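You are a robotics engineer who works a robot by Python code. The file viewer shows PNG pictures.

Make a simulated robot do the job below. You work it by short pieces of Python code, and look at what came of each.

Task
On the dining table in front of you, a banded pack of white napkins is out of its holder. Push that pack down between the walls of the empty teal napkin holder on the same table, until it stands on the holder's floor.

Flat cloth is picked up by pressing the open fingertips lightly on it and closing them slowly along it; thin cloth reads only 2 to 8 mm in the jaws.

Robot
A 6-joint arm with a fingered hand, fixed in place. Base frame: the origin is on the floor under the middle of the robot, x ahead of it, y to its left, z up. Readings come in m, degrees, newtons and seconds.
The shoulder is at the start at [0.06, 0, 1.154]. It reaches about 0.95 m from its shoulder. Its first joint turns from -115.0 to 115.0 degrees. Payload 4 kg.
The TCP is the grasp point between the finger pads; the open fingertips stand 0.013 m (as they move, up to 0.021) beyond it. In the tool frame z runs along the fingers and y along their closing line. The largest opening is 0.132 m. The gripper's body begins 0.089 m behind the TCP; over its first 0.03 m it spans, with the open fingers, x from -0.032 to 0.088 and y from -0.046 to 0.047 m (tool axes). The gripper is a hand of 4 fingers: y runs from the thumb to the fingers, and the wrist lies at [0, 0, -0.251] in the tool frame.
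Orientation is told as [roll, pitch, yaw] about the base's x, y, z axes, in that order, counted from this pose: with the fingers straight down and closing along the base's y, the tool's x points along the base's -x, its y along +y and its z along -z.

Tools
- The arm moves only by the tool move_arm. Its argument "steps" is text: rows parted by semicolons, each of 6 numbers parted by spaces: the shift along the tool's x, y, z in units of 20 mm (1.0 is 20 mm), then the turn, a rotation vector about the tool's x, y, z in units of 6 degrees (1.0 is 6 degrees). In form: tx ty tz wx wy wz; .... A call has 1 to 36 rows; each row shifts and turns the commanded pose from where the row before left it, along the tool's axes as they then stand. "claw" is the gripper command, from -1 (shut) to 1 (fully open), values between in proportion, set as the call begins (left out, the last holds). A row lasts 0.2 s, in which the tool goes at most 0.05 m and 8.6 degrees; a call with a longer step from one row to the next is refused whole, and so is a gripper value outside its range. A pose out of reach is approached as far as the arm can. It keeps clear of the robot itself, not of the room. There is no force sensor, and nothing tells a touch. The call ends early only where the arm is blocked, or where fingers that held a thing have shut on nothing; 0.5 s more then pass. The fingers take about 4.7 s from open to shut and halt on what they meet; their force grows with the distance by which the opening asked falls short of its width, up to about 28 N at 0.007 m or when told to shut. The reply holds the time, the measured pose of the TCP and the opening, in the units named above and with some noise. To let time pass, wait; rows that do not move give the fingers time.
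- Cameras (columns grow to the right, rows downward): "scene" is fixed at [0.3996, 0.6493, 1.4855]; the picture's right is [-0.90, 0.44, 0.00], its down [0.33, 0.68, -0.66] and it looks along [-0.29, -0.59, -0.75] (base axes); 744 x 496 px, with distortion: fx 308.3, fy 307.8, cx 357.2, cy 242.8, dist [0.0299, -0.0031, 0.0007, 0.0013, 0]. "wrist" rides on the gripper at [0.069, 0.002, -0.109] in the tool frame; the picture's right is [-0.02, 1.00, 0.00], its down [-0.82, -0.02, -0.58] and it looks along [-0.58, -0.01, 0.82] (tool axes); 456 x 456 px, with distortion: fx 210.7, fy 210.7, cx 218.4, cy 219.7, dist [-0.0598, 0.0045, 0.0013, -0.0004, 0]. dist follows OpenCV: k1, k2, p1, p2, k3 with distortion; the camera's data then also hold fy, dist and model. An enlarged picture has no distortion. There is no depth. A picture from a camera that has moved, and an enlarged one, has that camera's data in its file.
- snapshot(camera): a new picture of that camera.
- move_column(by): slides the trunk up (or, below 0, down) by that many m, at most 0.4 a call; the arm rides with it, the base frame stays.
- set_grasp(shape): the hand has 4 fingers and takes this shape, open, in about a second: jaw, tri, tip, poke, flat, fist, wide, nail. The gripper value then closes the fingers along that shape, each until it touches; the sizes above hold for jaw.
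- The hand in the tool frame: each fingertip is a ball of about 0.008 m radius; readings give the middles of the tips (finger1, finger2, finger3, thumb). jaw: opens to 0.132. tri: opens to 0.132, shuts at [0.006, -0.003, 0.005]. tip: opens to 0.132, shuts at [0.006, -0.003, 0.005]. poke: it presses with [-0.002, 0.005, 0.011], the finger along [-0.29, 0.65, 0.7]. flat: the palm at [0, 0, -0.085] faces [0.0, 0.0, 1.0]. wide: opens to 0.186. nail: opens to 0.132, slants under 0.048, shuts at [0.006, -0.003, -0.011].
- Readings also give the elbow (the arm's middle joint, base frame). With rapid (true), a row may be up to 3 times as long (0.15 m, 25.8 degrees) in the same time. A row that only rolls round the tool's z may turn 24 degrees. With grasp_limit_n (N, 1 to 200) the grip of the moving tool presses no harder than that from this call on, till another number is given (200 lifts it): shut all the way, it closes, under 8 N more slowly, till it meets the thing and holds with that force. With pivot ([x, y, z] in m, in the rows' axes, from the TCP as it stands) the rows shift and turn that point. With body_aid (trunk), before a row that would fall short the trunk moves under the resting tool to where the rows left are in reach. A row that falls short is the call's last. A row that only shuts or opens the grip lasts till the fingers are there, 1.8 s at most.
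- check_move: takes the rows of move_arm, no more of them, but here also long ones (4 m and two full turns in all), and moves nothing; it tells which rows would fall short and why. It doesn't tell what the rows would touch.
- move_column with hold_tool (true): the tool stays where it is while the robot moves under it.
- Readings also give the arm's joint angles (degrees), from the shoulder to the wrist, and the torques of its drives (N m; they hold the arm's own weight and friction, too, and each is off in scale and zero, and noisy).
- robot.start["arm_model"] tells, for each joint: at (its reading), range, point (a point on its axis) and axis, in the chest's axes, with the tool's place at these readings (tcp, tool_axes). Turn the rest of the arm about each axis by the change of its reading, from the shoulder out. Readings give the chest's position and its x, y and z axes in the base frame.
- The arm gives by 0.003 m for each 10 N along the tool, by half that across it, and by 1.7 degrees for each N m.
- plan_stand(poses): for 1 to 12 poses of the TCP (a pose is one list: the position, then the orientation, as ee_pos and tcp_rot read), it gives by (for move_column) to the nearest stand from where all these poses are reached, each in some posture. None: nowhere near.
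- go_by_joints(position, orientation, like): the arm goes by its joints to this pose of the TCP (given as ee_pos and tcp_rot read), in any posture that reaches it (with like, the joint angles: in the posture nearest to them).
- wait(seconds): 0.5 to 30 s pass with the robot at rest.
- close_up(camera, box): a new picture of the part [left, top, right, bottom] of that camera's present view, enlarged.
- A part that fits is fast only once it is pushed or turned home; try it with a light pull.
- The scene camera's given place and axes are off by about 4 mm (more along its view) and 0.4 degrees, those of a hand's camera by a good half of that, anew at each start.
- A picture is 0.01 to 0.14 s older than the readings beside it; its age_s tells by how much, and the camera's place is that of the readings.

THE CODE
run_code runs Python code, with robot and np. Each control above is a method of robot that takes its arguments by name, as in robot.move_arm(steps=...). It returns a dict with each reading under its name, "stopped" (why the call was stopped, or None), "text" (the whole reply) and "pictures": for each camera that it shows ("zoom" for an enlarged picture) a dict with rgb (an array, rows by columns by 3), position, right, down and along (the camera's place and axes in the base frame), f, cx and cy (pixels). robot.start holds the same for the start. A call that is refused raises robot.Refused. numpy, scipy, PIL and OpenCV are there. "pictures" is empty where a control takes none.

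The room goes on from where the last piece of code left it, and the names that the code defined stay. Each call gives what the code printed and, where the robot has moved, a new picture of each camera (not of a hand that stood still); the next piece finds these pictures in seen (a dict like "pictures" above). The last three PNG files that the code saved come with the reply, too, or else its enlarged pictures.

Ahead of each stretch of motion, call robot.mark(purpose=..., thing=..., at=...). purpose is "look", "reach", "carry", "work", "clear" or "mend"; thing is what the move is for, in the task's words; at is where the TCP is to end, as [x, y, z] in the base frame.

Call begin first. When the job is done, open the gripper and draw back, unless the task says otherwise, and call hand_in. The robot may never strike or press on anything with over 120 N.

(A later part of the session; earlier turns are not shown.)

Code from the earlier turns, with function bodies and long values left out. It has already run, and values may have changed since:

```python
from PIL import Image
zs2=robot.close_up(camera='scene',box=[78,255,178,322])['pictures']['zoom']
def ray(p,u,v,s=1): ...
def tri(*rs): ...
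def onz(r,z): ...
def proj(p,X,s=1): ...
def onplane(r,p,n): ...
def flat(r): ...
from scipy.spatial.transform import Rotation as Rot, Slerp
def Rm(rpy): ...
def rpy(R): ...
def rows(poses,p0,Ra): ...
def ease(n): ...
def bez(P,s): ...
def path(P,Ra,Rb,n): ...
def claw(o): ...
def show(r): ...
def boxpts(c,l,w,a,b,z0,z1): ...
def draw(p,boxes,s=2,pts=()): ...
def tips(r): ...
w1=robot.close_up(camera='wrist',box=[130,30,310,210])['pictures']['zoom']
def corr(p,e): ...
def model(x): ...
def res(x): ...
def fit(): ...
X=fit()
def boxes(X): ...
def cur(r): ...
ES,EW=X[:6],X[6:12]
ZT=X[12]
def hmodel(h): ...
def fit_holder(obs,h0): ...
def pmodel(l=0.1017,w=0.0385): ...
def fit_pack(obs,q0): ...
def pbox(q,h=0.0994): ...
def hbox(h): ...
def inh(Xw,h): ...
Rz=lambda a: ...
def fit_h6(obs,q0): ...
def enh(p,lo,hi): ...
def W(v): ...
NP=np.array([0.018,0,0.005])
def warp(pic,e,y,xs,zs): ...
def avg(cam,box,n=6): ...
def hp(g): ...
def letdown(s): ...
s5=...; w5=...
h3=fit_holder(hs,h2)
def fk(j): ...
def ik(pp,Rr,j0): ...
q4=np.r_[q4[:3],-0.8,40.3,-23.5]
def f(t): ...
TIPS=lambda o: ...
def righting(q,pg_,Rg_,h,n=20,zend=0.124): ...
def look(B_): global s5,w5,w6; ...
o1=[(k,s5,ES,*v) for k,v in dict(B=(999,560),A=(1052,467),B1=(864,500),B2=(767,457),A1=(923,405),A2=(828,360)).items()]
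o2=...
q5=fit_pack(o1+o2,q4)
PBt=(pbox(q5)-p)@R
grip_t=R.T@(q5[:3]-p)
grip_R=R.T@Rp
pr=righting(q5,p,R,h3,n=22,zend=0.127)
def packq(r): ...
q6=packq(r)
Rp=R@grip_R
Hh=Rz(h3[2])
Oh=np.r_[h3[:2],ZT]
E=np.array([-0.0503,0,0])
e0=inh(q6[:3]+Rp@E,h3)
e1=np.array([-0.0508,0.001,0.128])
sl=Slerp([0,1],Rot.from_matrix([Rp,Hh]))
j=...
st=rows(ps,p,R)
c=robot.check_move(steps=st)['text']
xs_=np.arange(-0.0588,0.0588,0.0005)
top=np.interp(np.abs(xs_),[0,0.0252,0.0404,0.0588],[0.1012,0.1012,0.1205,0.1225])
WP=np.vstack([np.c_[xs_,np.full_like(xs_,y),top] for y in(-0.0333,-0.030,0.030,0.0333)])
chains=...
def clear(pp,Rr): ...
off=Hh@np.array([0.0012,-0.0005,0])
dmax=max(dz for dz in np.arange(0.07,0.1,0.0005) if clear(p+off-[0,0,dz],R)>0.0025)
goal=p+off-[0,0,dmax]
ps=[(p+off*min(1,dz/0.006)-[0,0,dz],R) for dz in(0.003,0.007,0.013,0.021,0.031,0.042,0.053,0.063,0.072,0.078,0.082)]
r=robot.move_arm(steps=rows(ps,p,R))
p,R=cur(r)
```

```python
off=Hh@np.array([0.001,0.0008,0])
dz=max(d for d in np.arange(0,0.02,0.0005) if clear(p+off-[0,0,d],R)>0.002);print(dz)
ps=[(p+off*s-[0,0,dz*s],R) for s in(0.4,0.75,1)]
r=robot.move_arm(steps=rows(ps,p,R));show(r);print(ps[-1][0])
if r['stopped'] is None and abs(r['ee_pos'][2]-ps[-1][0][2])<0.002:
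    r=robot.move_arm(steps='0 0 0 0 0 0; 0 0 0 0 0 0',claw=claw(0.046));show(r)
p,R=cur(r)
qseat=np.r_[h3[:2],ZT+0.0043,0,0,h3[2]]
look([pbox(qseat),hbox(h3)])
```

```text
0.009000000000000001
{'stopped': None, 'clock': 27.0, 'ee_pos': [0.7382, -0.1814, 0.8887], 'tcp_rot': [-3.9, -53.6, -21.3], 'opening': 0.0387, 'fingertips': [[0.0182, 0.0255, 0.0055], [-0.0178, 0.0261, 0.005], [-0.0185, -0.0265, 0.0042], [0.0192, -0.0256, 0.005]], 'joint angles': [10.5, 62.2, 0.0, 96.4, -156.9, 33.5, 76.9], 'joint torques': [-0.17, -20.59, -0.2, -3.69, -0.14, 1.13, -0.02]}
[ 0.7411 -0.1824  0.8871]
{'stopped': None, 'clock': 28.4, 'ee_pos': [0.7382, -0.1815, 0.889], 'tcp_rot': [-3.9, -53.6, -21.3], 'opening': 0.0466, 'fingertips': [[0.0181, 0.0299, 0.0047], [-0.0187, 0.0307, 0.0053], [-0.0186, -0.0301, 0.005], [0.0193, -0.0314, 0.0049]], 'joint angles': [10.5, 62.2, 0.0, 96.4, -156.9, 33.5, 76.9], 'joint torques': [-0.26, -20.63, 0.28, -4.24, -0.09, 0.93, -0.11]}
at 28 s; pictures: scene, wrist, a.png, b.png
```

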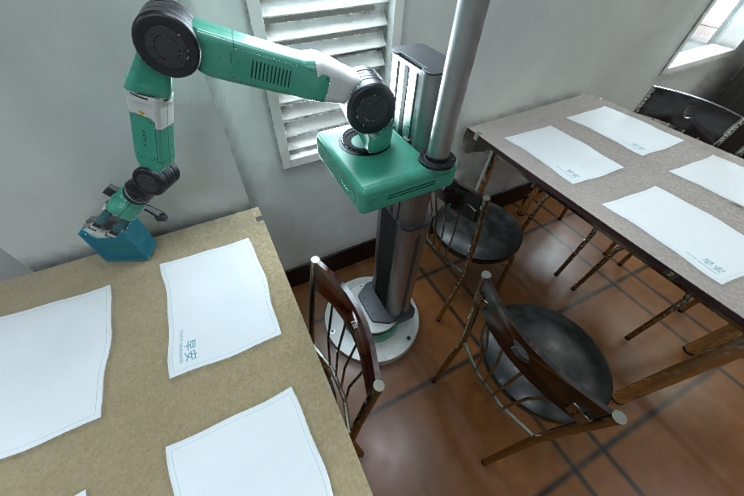

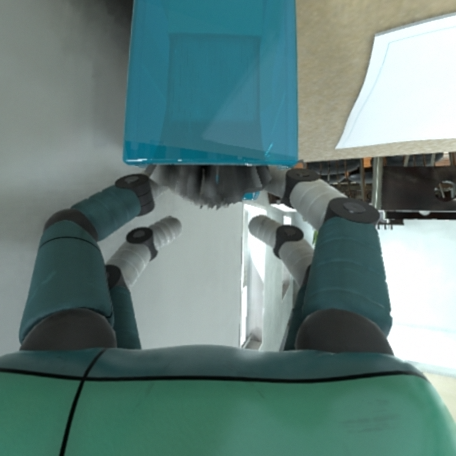

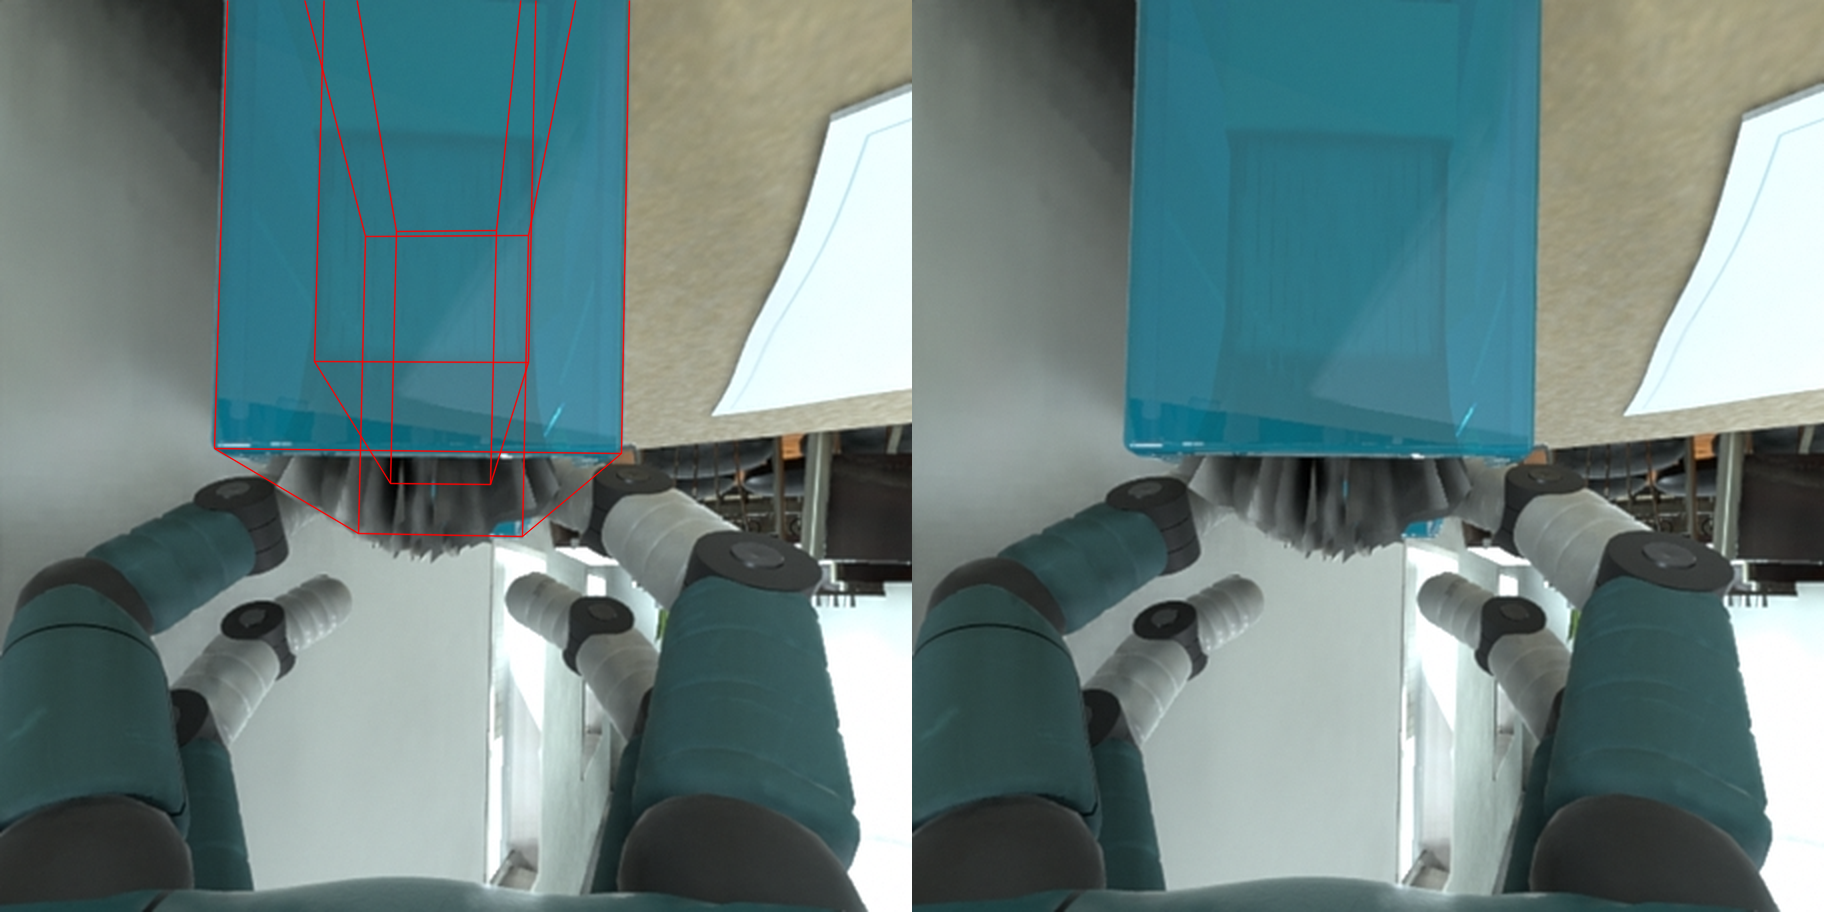

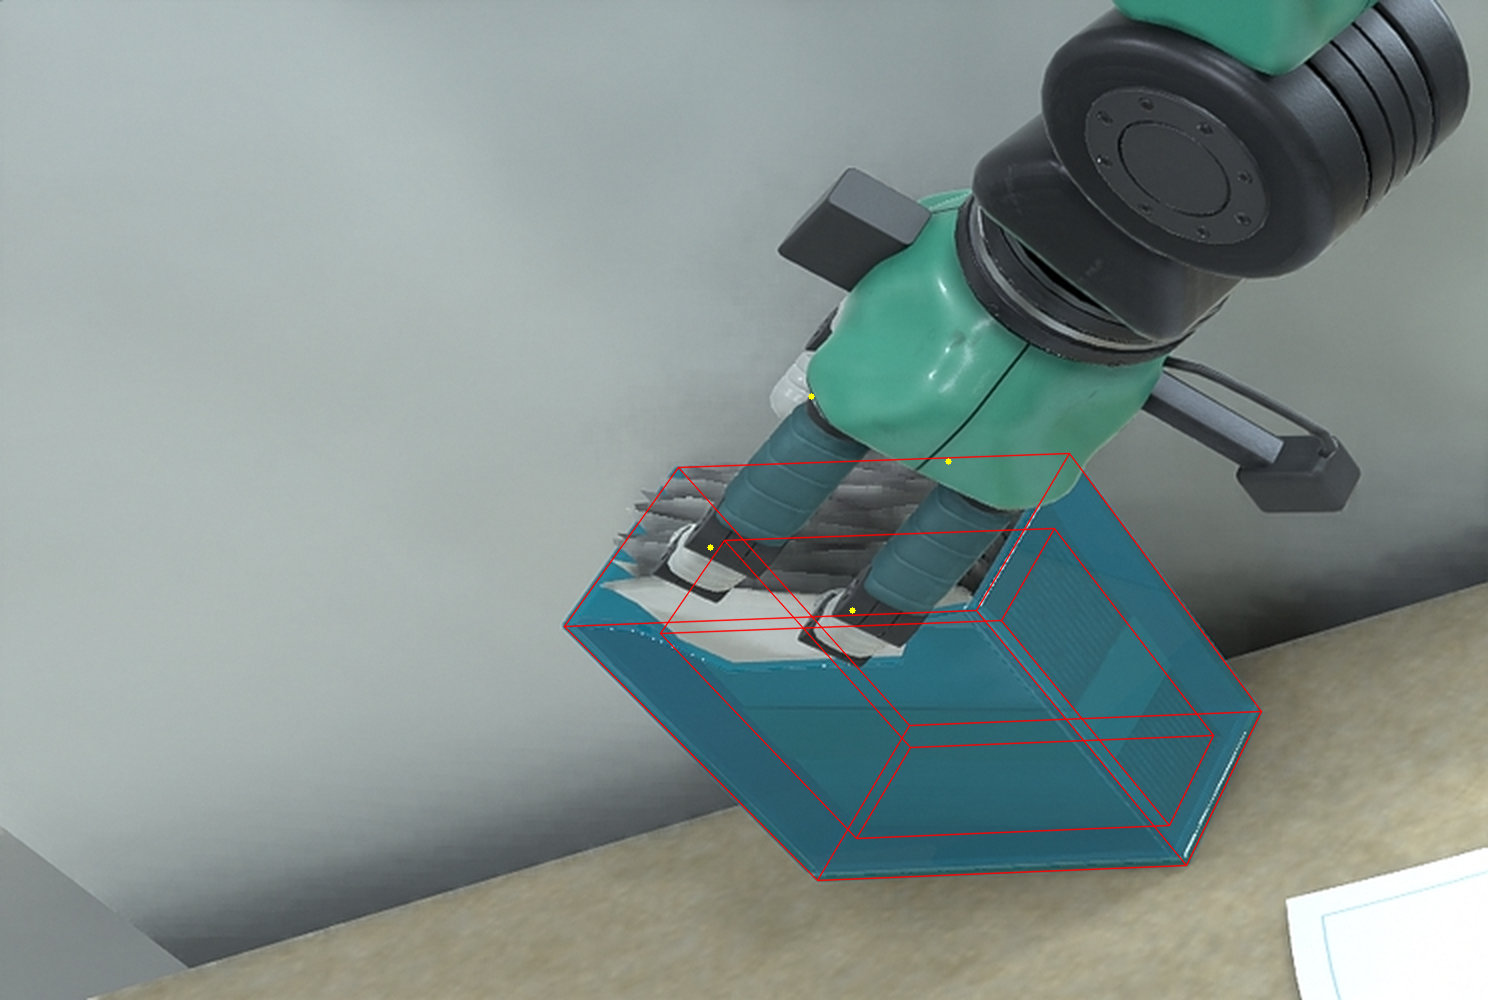

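```python
def Wn(v): return Oh+Hh@np.array(v)-R@NP
print(inh(p+R@NP,h3))
up1=Wn([-0.004,0,0.151]);dn=Wn([-0.004,0,0.1385])
robot.mark(purpose='reach',thing='banded pack of white napkins',at=[float(v) for v in up1])
ps=path([p,p+[0,0,0.026],up1],R,R,4)
r=robot.move_arm(steps=rows(ps,p,R));show(r)
p,R=cur(r);n=inh(p+R@NP,h3);print(n)
if r['stopped'] is None and n[2]>0.147:
    robot.mark(purpose='work',thing='banded pack of white napkins',at=[float(v) for v in dn])
    D=n[2]-0.1385
    ps=[(p-[0,0,D*s],R) for s in(0.1,0.22,0.37,0.53,0.7,0.86,1)]
    r=robot.move_arm(steps=rows(ps,p,R),claw=claw(0.016));show(r)
    p,R=cur(r);print(inh(p+R@NP,h3),inh(tips(r),h3))
look([pbox(qseat),hbox(h3)])
```

```text
[-0.0189 -0.0026  0.1197]
{'stopped': None, 'clock': 29.6, 'ee_pos': [0.7556, -0.1862, 0.9188], 'tcp_rot': [-3.9, -53.6, -21.3], 'opening': 0.0469, 'fingertips': [[0.0174, 0.0304, 0.0051], [-0.0187, 0.0307, 0.0053], [-0.0186, -0.0301, 0.005], [0.0193, -0.0314, 0.0049]], 'joint angles': [10.6, 59.5, 0.0, 94.0, -153.4, 28.8, 72.8], 'joint torques': [-0.28, -20.43, -0.19, -4.69, -0.14, 0.92, -0.01]}
[-0.001  -0.0002  0.1495]
{'stopped': None, 'clock': 31.4, 'ee_pos': [0.7552, -0.1852, 0.9129], 'tcp_rot': [-3.7, -53.9, -21.7], 'opening': 0.0165, 'fingertips': [[0.018, 0.0137, 0.0053], [-0.0181, 0.0157, 0.0045], [-0.018, -0.0154, 0.0051], [0.0187, -0.016, 0.0053]], 'joint angles': [10.5, 60.6, 0.0, 93.5, -154.1, 29.7, 73.8], 'joint torques': [-0.9, -15.89, -0.13, -1.7, -0.08, -0.58, -0.05]}
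[-0.0017  0.0007  0.1436] [[-0.001   0.0143  0.1429]
 [ 0.0197  0.0168  0.1725]
 [ 0.0191 -0.0143  0.1732]
 [-0.0024 -0.0153  0.1435]]
at 31 s; pictures: scene, wrist, a.png, b.png
```

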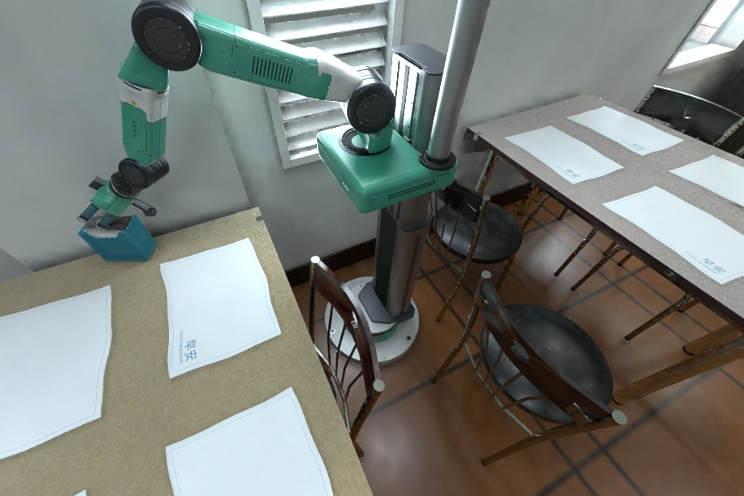

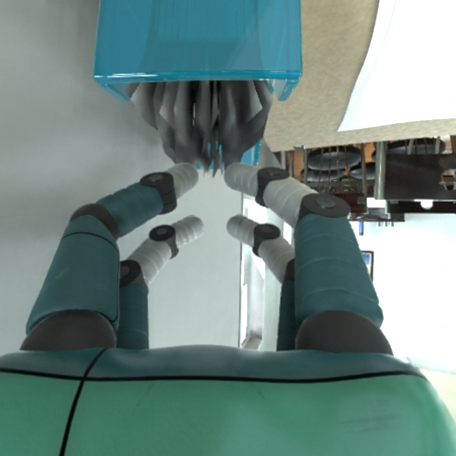

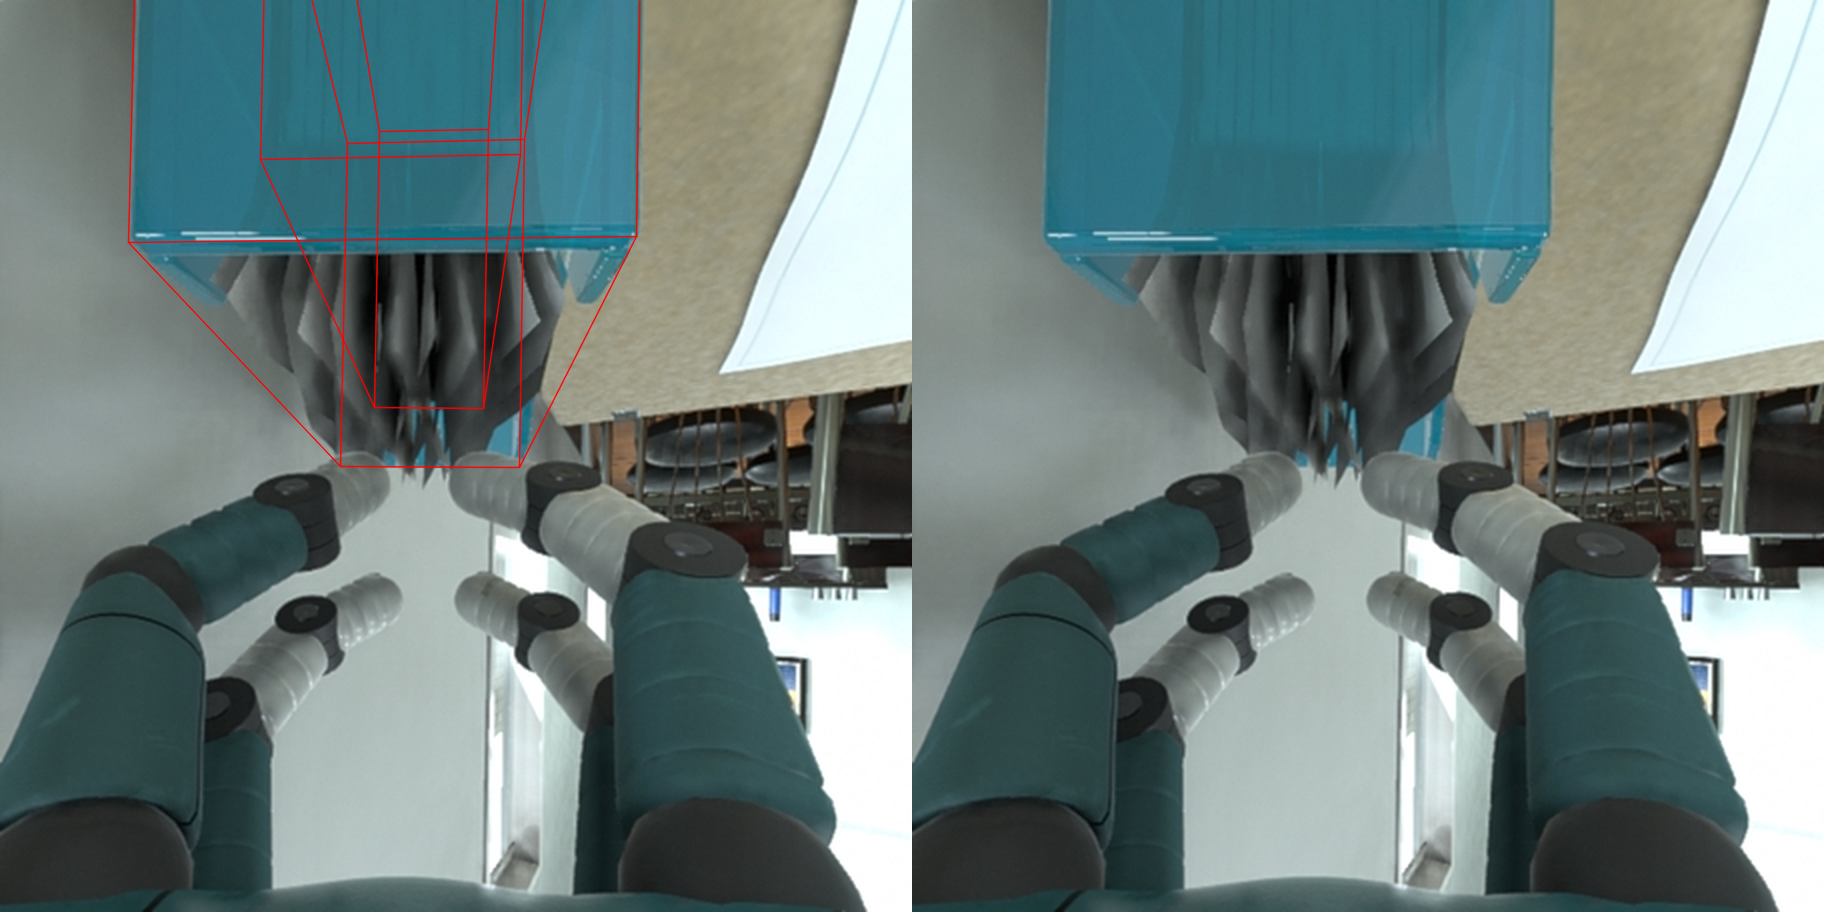

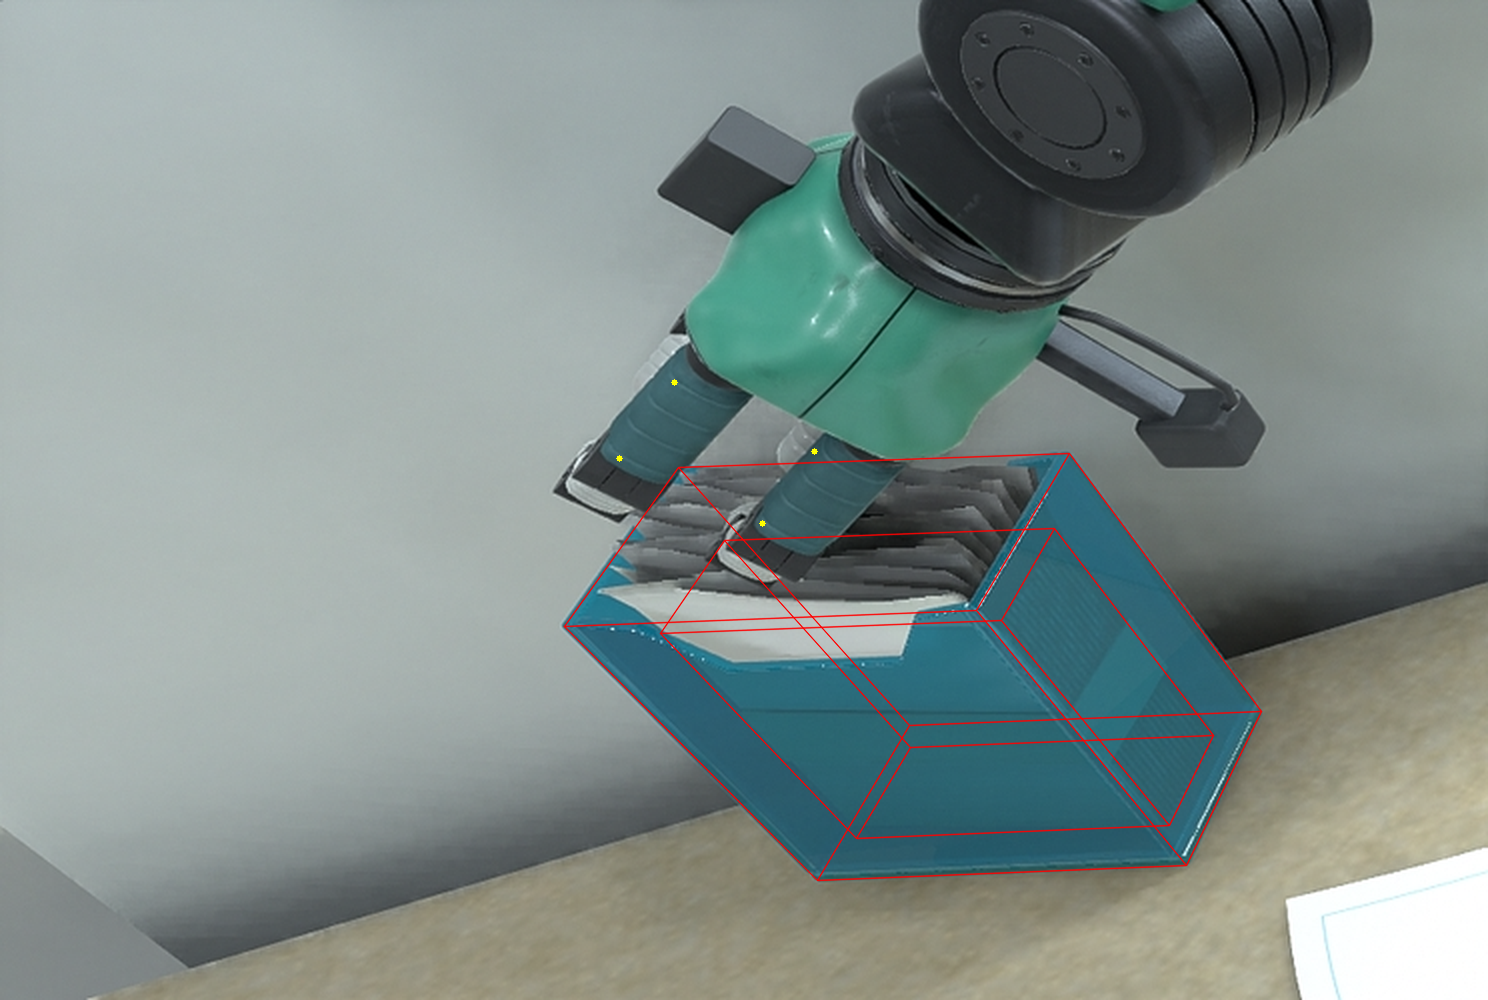

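```python
end=np.array([0.63,-0.10,1.03])
ps=path([p,p+[0,0,0.07],p+[-0.05,0.05,0.11],end],R,R,12)
j=r['joint angles']
for pp,Rr in ps[::3]+ps[-1:]: j=ik(pp,Rr,j);print(pp,np.round(j))
c=robot.check_move(steps=rows(ps,p,R))['text'];print(c)
if 'every row' in c:
    robot.mark(purpose='clear',thing='banded pack of white napkins',at=[float(v) for v in end])
    r=robot.move_arm(steps=rows(ps[:2],p,R))
    r=robot.move_arm(steps=rows(ps[2:],*ps[1]),claw=1,grasp_limit_n=200);show(r)
sf=avg('scene',[68,205,168,272],5)
g=sf['rgb'];sf['rgb']=g.astype(np.uint8)
Image.fromarray(draw(corr(sf,ES),[pbox(qseat),hbox(h3)])).save('a.png')
e=dict(sf);e['rgb']=np.clip(128+(g-np.median(g[300:380,300:500].reshape(-1,3),0))*4,0,255).astype(np.uint8)
Image.fromarray(draw(e,[])).save('b.png')
```

```text
[ 0.7548 -0.1848  0.9235] [  10.   59.   -0.   94. -153.   29.   73.]
[ 0.741  -0.1722  0.9703] [   9.   52.   -0.  100. -150.   28.   70.]
[ 0.6995 -0.1402  1.0101] [   6.   43.   -0.  111. -147.   31.   70.]
[ 0.6519 -0.111   1.0269] [   3.   38.   -0.  121. -146.   35.   73.]
[ 0.63 -0.1   1.03] [   1.   35.   -0.  126. -146.   38.   75.]
every row is in reach
fingertips at the last pose, as now bent (base frame): [[0.63, -0.085, 1.008], [0.65, -0.092, 1.037], [0.638, -0.12, 1.038], [0.617, -0.113, 1.008]]
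{'stopped': None, 'clock': 34.7, 'ee_pos': [0.6296, -0.1008, 1.0262], 'tcp_rot': [-3.9, -53.6, -21.3], 'opening': 0.1321, 'fingertips': [[0.0183, 0.0744, 0.0045], [-0.0178, 0.0746, 0.0046], [-0.018, -0.0746, 0.0047], [0.019, -0.0739, 0.0063]], 'joint angles': [1.9, 35.9, 0.0, 125.9, -147.2, 37.6, 75.0], 'joint torques': [-0.57, -15.45, 0.02, -3.88, -0.01, 0.92, -0.07]}
at 35 s; pictures: scene, wrist, a.png, b.png
```

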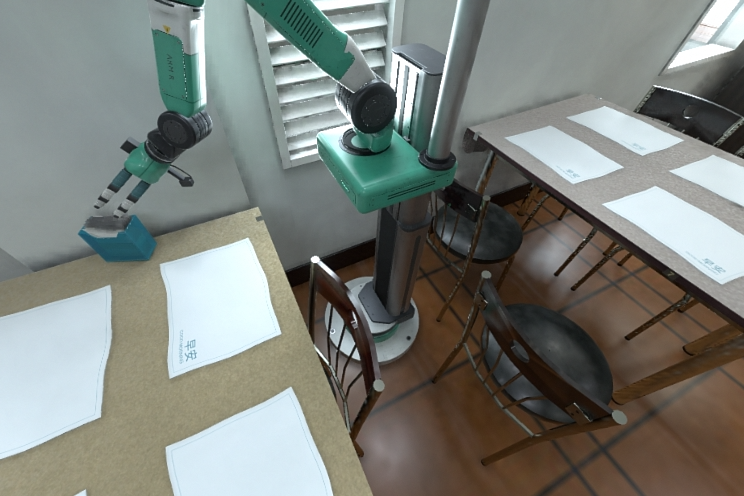

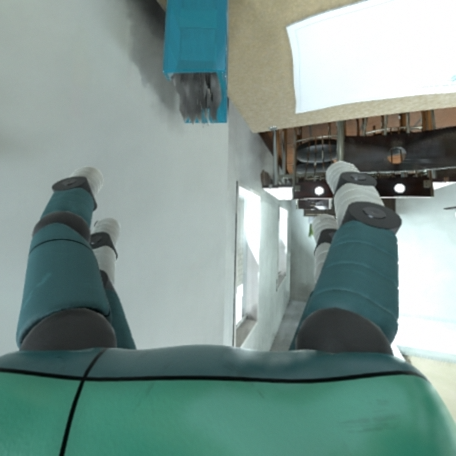

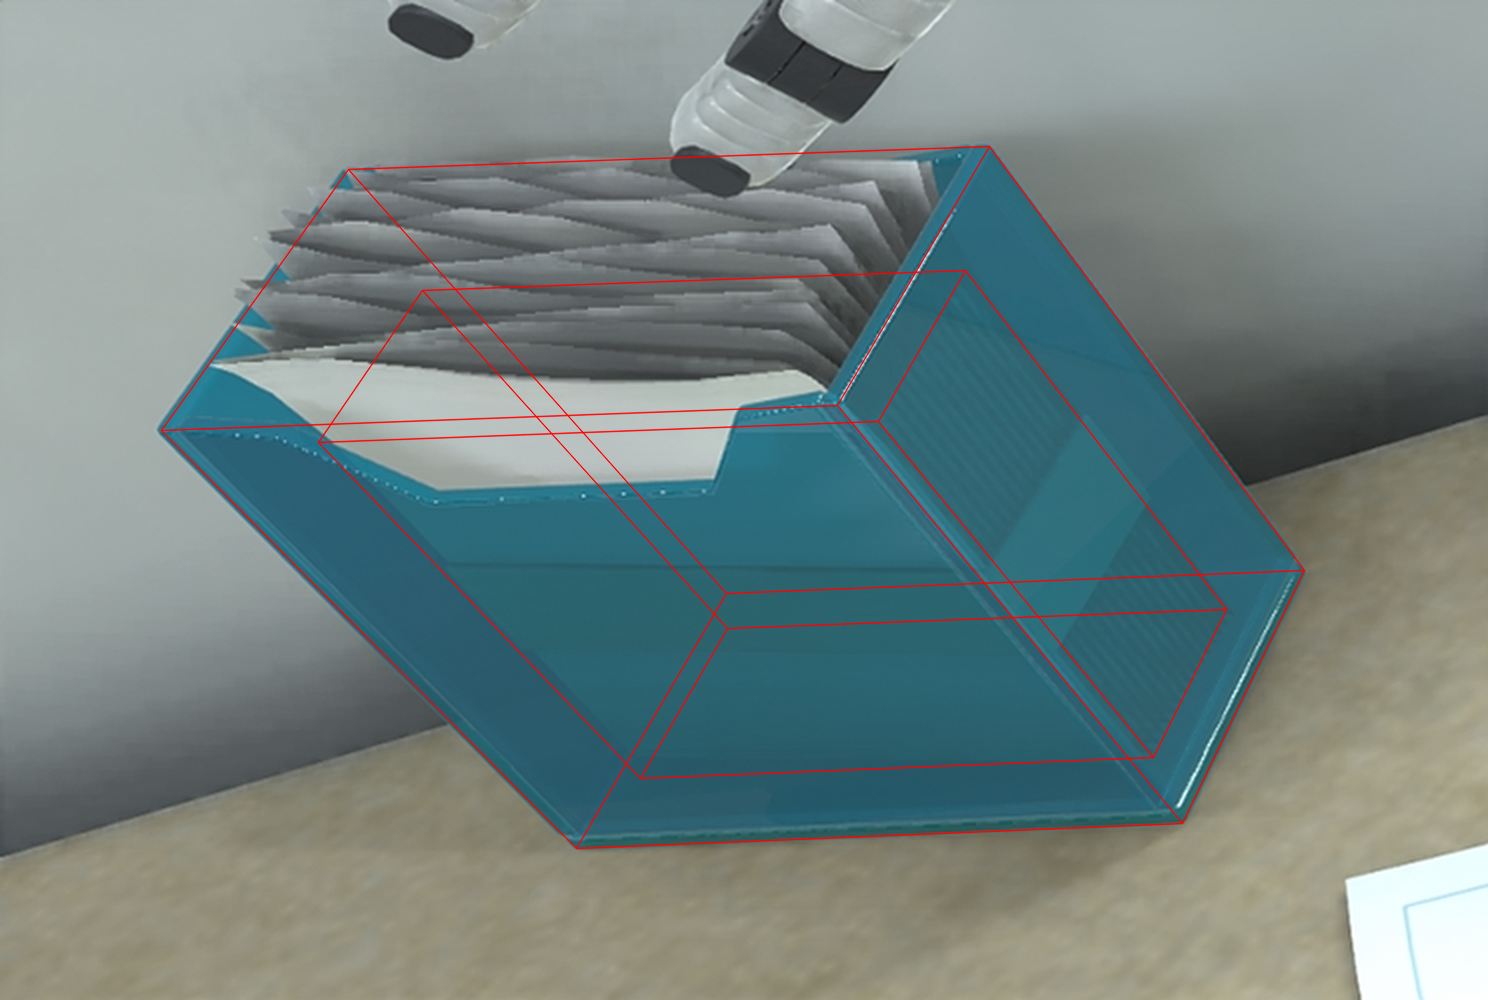

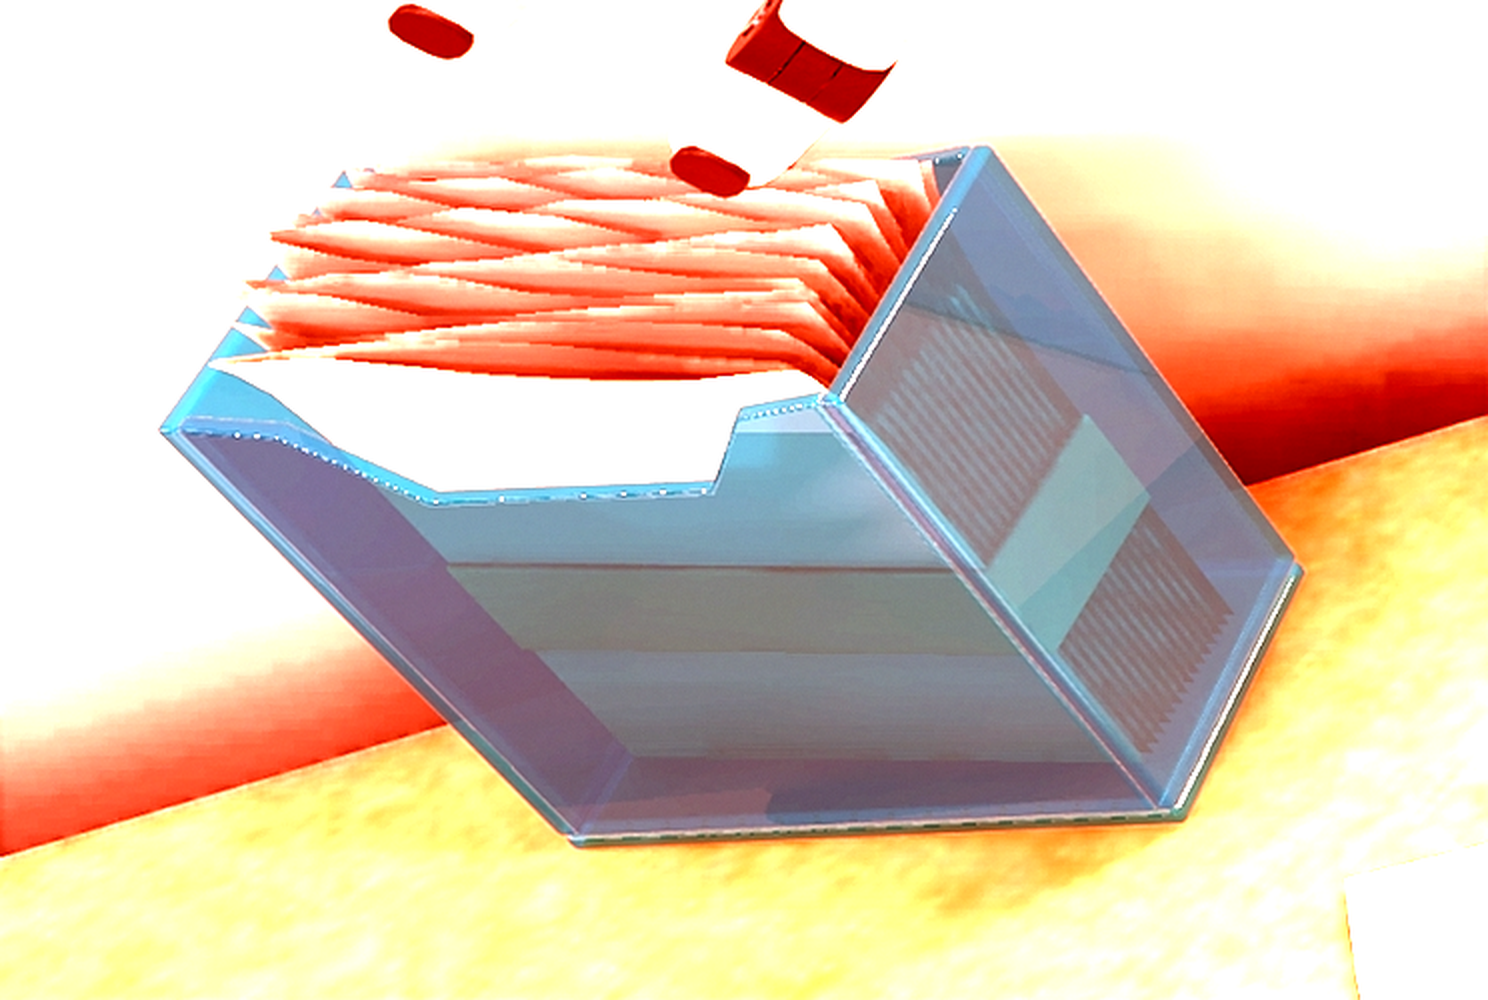

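```python
qf=fit_pack([(k,sf,ES,*v) for k,v in dict(A=(1234,611),B=(1147,762),D=(632,757),A1=(1151,491),A2=(1086,413),B1=(1060,651),B2=(992,570),D1=(526,650),D2=(446,565)).items()],qseat)
print(inh(pbox(qf),h3)[:4]);print('holder moved',np.linalg.norm(h3[:2]-X[13:15]),h3[2]-X[15])
```

```text
pack [  0.7464  -0.1779   0.7642  -0.0256  -0.1599 -26.0052] res mm [-0.4 -0.1  0.3 -0.8  0.6 -0.2  0.3  1.4  0.4 -0.3 -0.1  0.3 -0.2 -0.4
 -0.4 -0.1 -0.4  0.2]
[[-0.0571 -0.0122  0.0122]
 [-0.0549  0.0267  0.0122]
 [ 0.045   0.0211  0.0125]
 [ 0.0428 -0.0178  0.0125]]
holder moved 0.0202404241006234 -3.038495053497055
at 35 s; pictures: none, as the robot has not moved
```

```python
wf=avg('wrist',[145,0,250,105],5);g=wf['rgb']
wf['rgb']=np.clip(128+(g-np.median(g[80:250,150:300].reshape(-1,3),0))*4,0,255).astype(np.uint8)
Image.fromarray(draw(wf,[])).save('a.png')
```

```text
at 35 s; pictures: a.png
```

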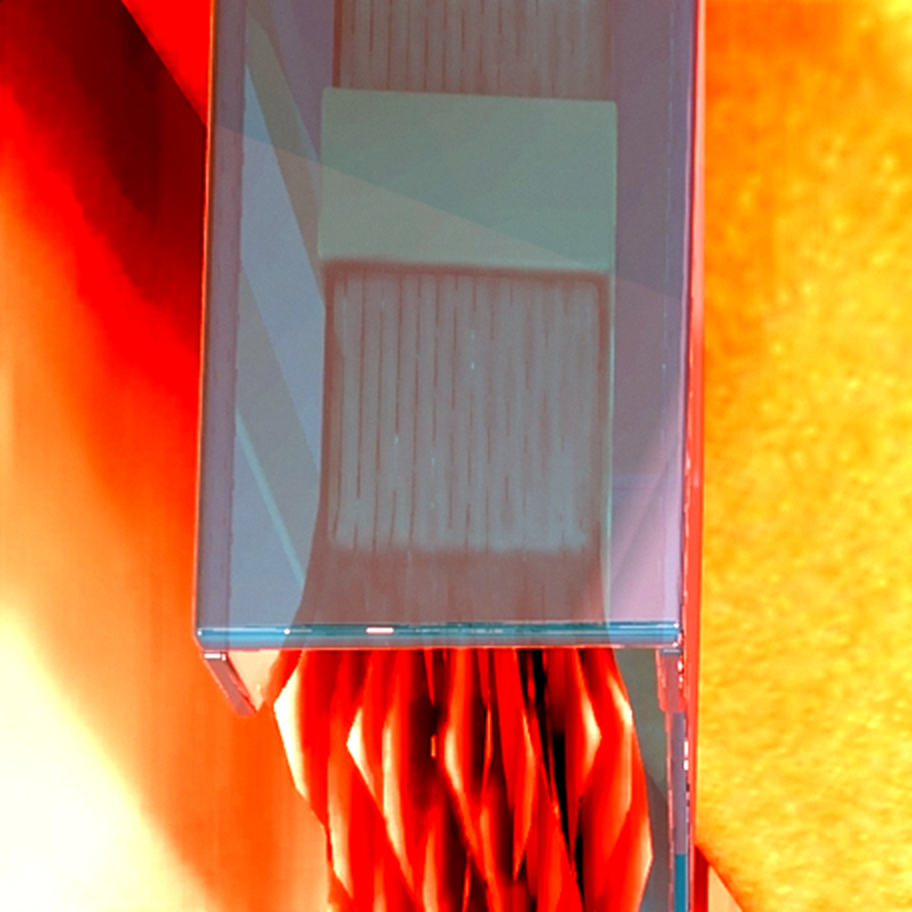

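```python
for nm,a,b,h in[('A1',(1151,491),(323,87),.034),('B1',(1060,651),(617,101),.034),('A2',(1086,413),(318,260),.0587),('B2',(992,570),(614,272),.0587),('rim-',(987,147),(195,632),.1225),('rim+',(838,403),(686,630),.1225)]:
    Xk,e=tri(ray(corr(sf,ES),*a,2),ray(corr(wf,EW),*b,2));v=inh(Xk,h3);print(nm,v,'base above table %.4f'%(v[2]-h),round(e[0],4))
```

```text
A1 [-0.0545 -0.0174  0.0432] base above table 0.0092 0.0005
B1 [-0.0525  0.0238  0.0432] base above table 0.0092 0.001
A2 [-0.0531 -0.0179  0.0659] base above table 0.0072 0.0008
B2 [-0.0524  0.0239  0.0675] base above table 0.0088 0.001
rim- [-0.0596 -0.0317  0.1241] base above table 0.0016 0.0004
rim+ [-0.0611  0.0353  0.1255] base above table 0.0030 0.0005
at 35 s; pictures: none, as the robot has not moved
```

```python
for nm,a,b in[('A0',(1203,770),(334,95)),('B0',(1012,942),(524,89)),('A1',(1120,665),(312,126)),('B1',(905,850),(545,113)),('A2',(1050,590),(298,158)),('B2',(825,778),(555,148))]:
    Xk,e=tri(ray(corr(zs2,ES),*a,2),ray(corr(w1,EW),*b,2));print(nm,round(Xk[2]-ZT,4),round(e[0],4))
```

```text
A0 0.0015 0.0004
B0 -0.0006 0.0002
A1 0.0358 0.0003
B1 0.0356 0.0002
A2 0.06 0.0004
B2 0.0594 0.0001
at 35 s; pictures: none, as the robot has not moved
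```

Request:
hand_in()

```text
Handed in.
```

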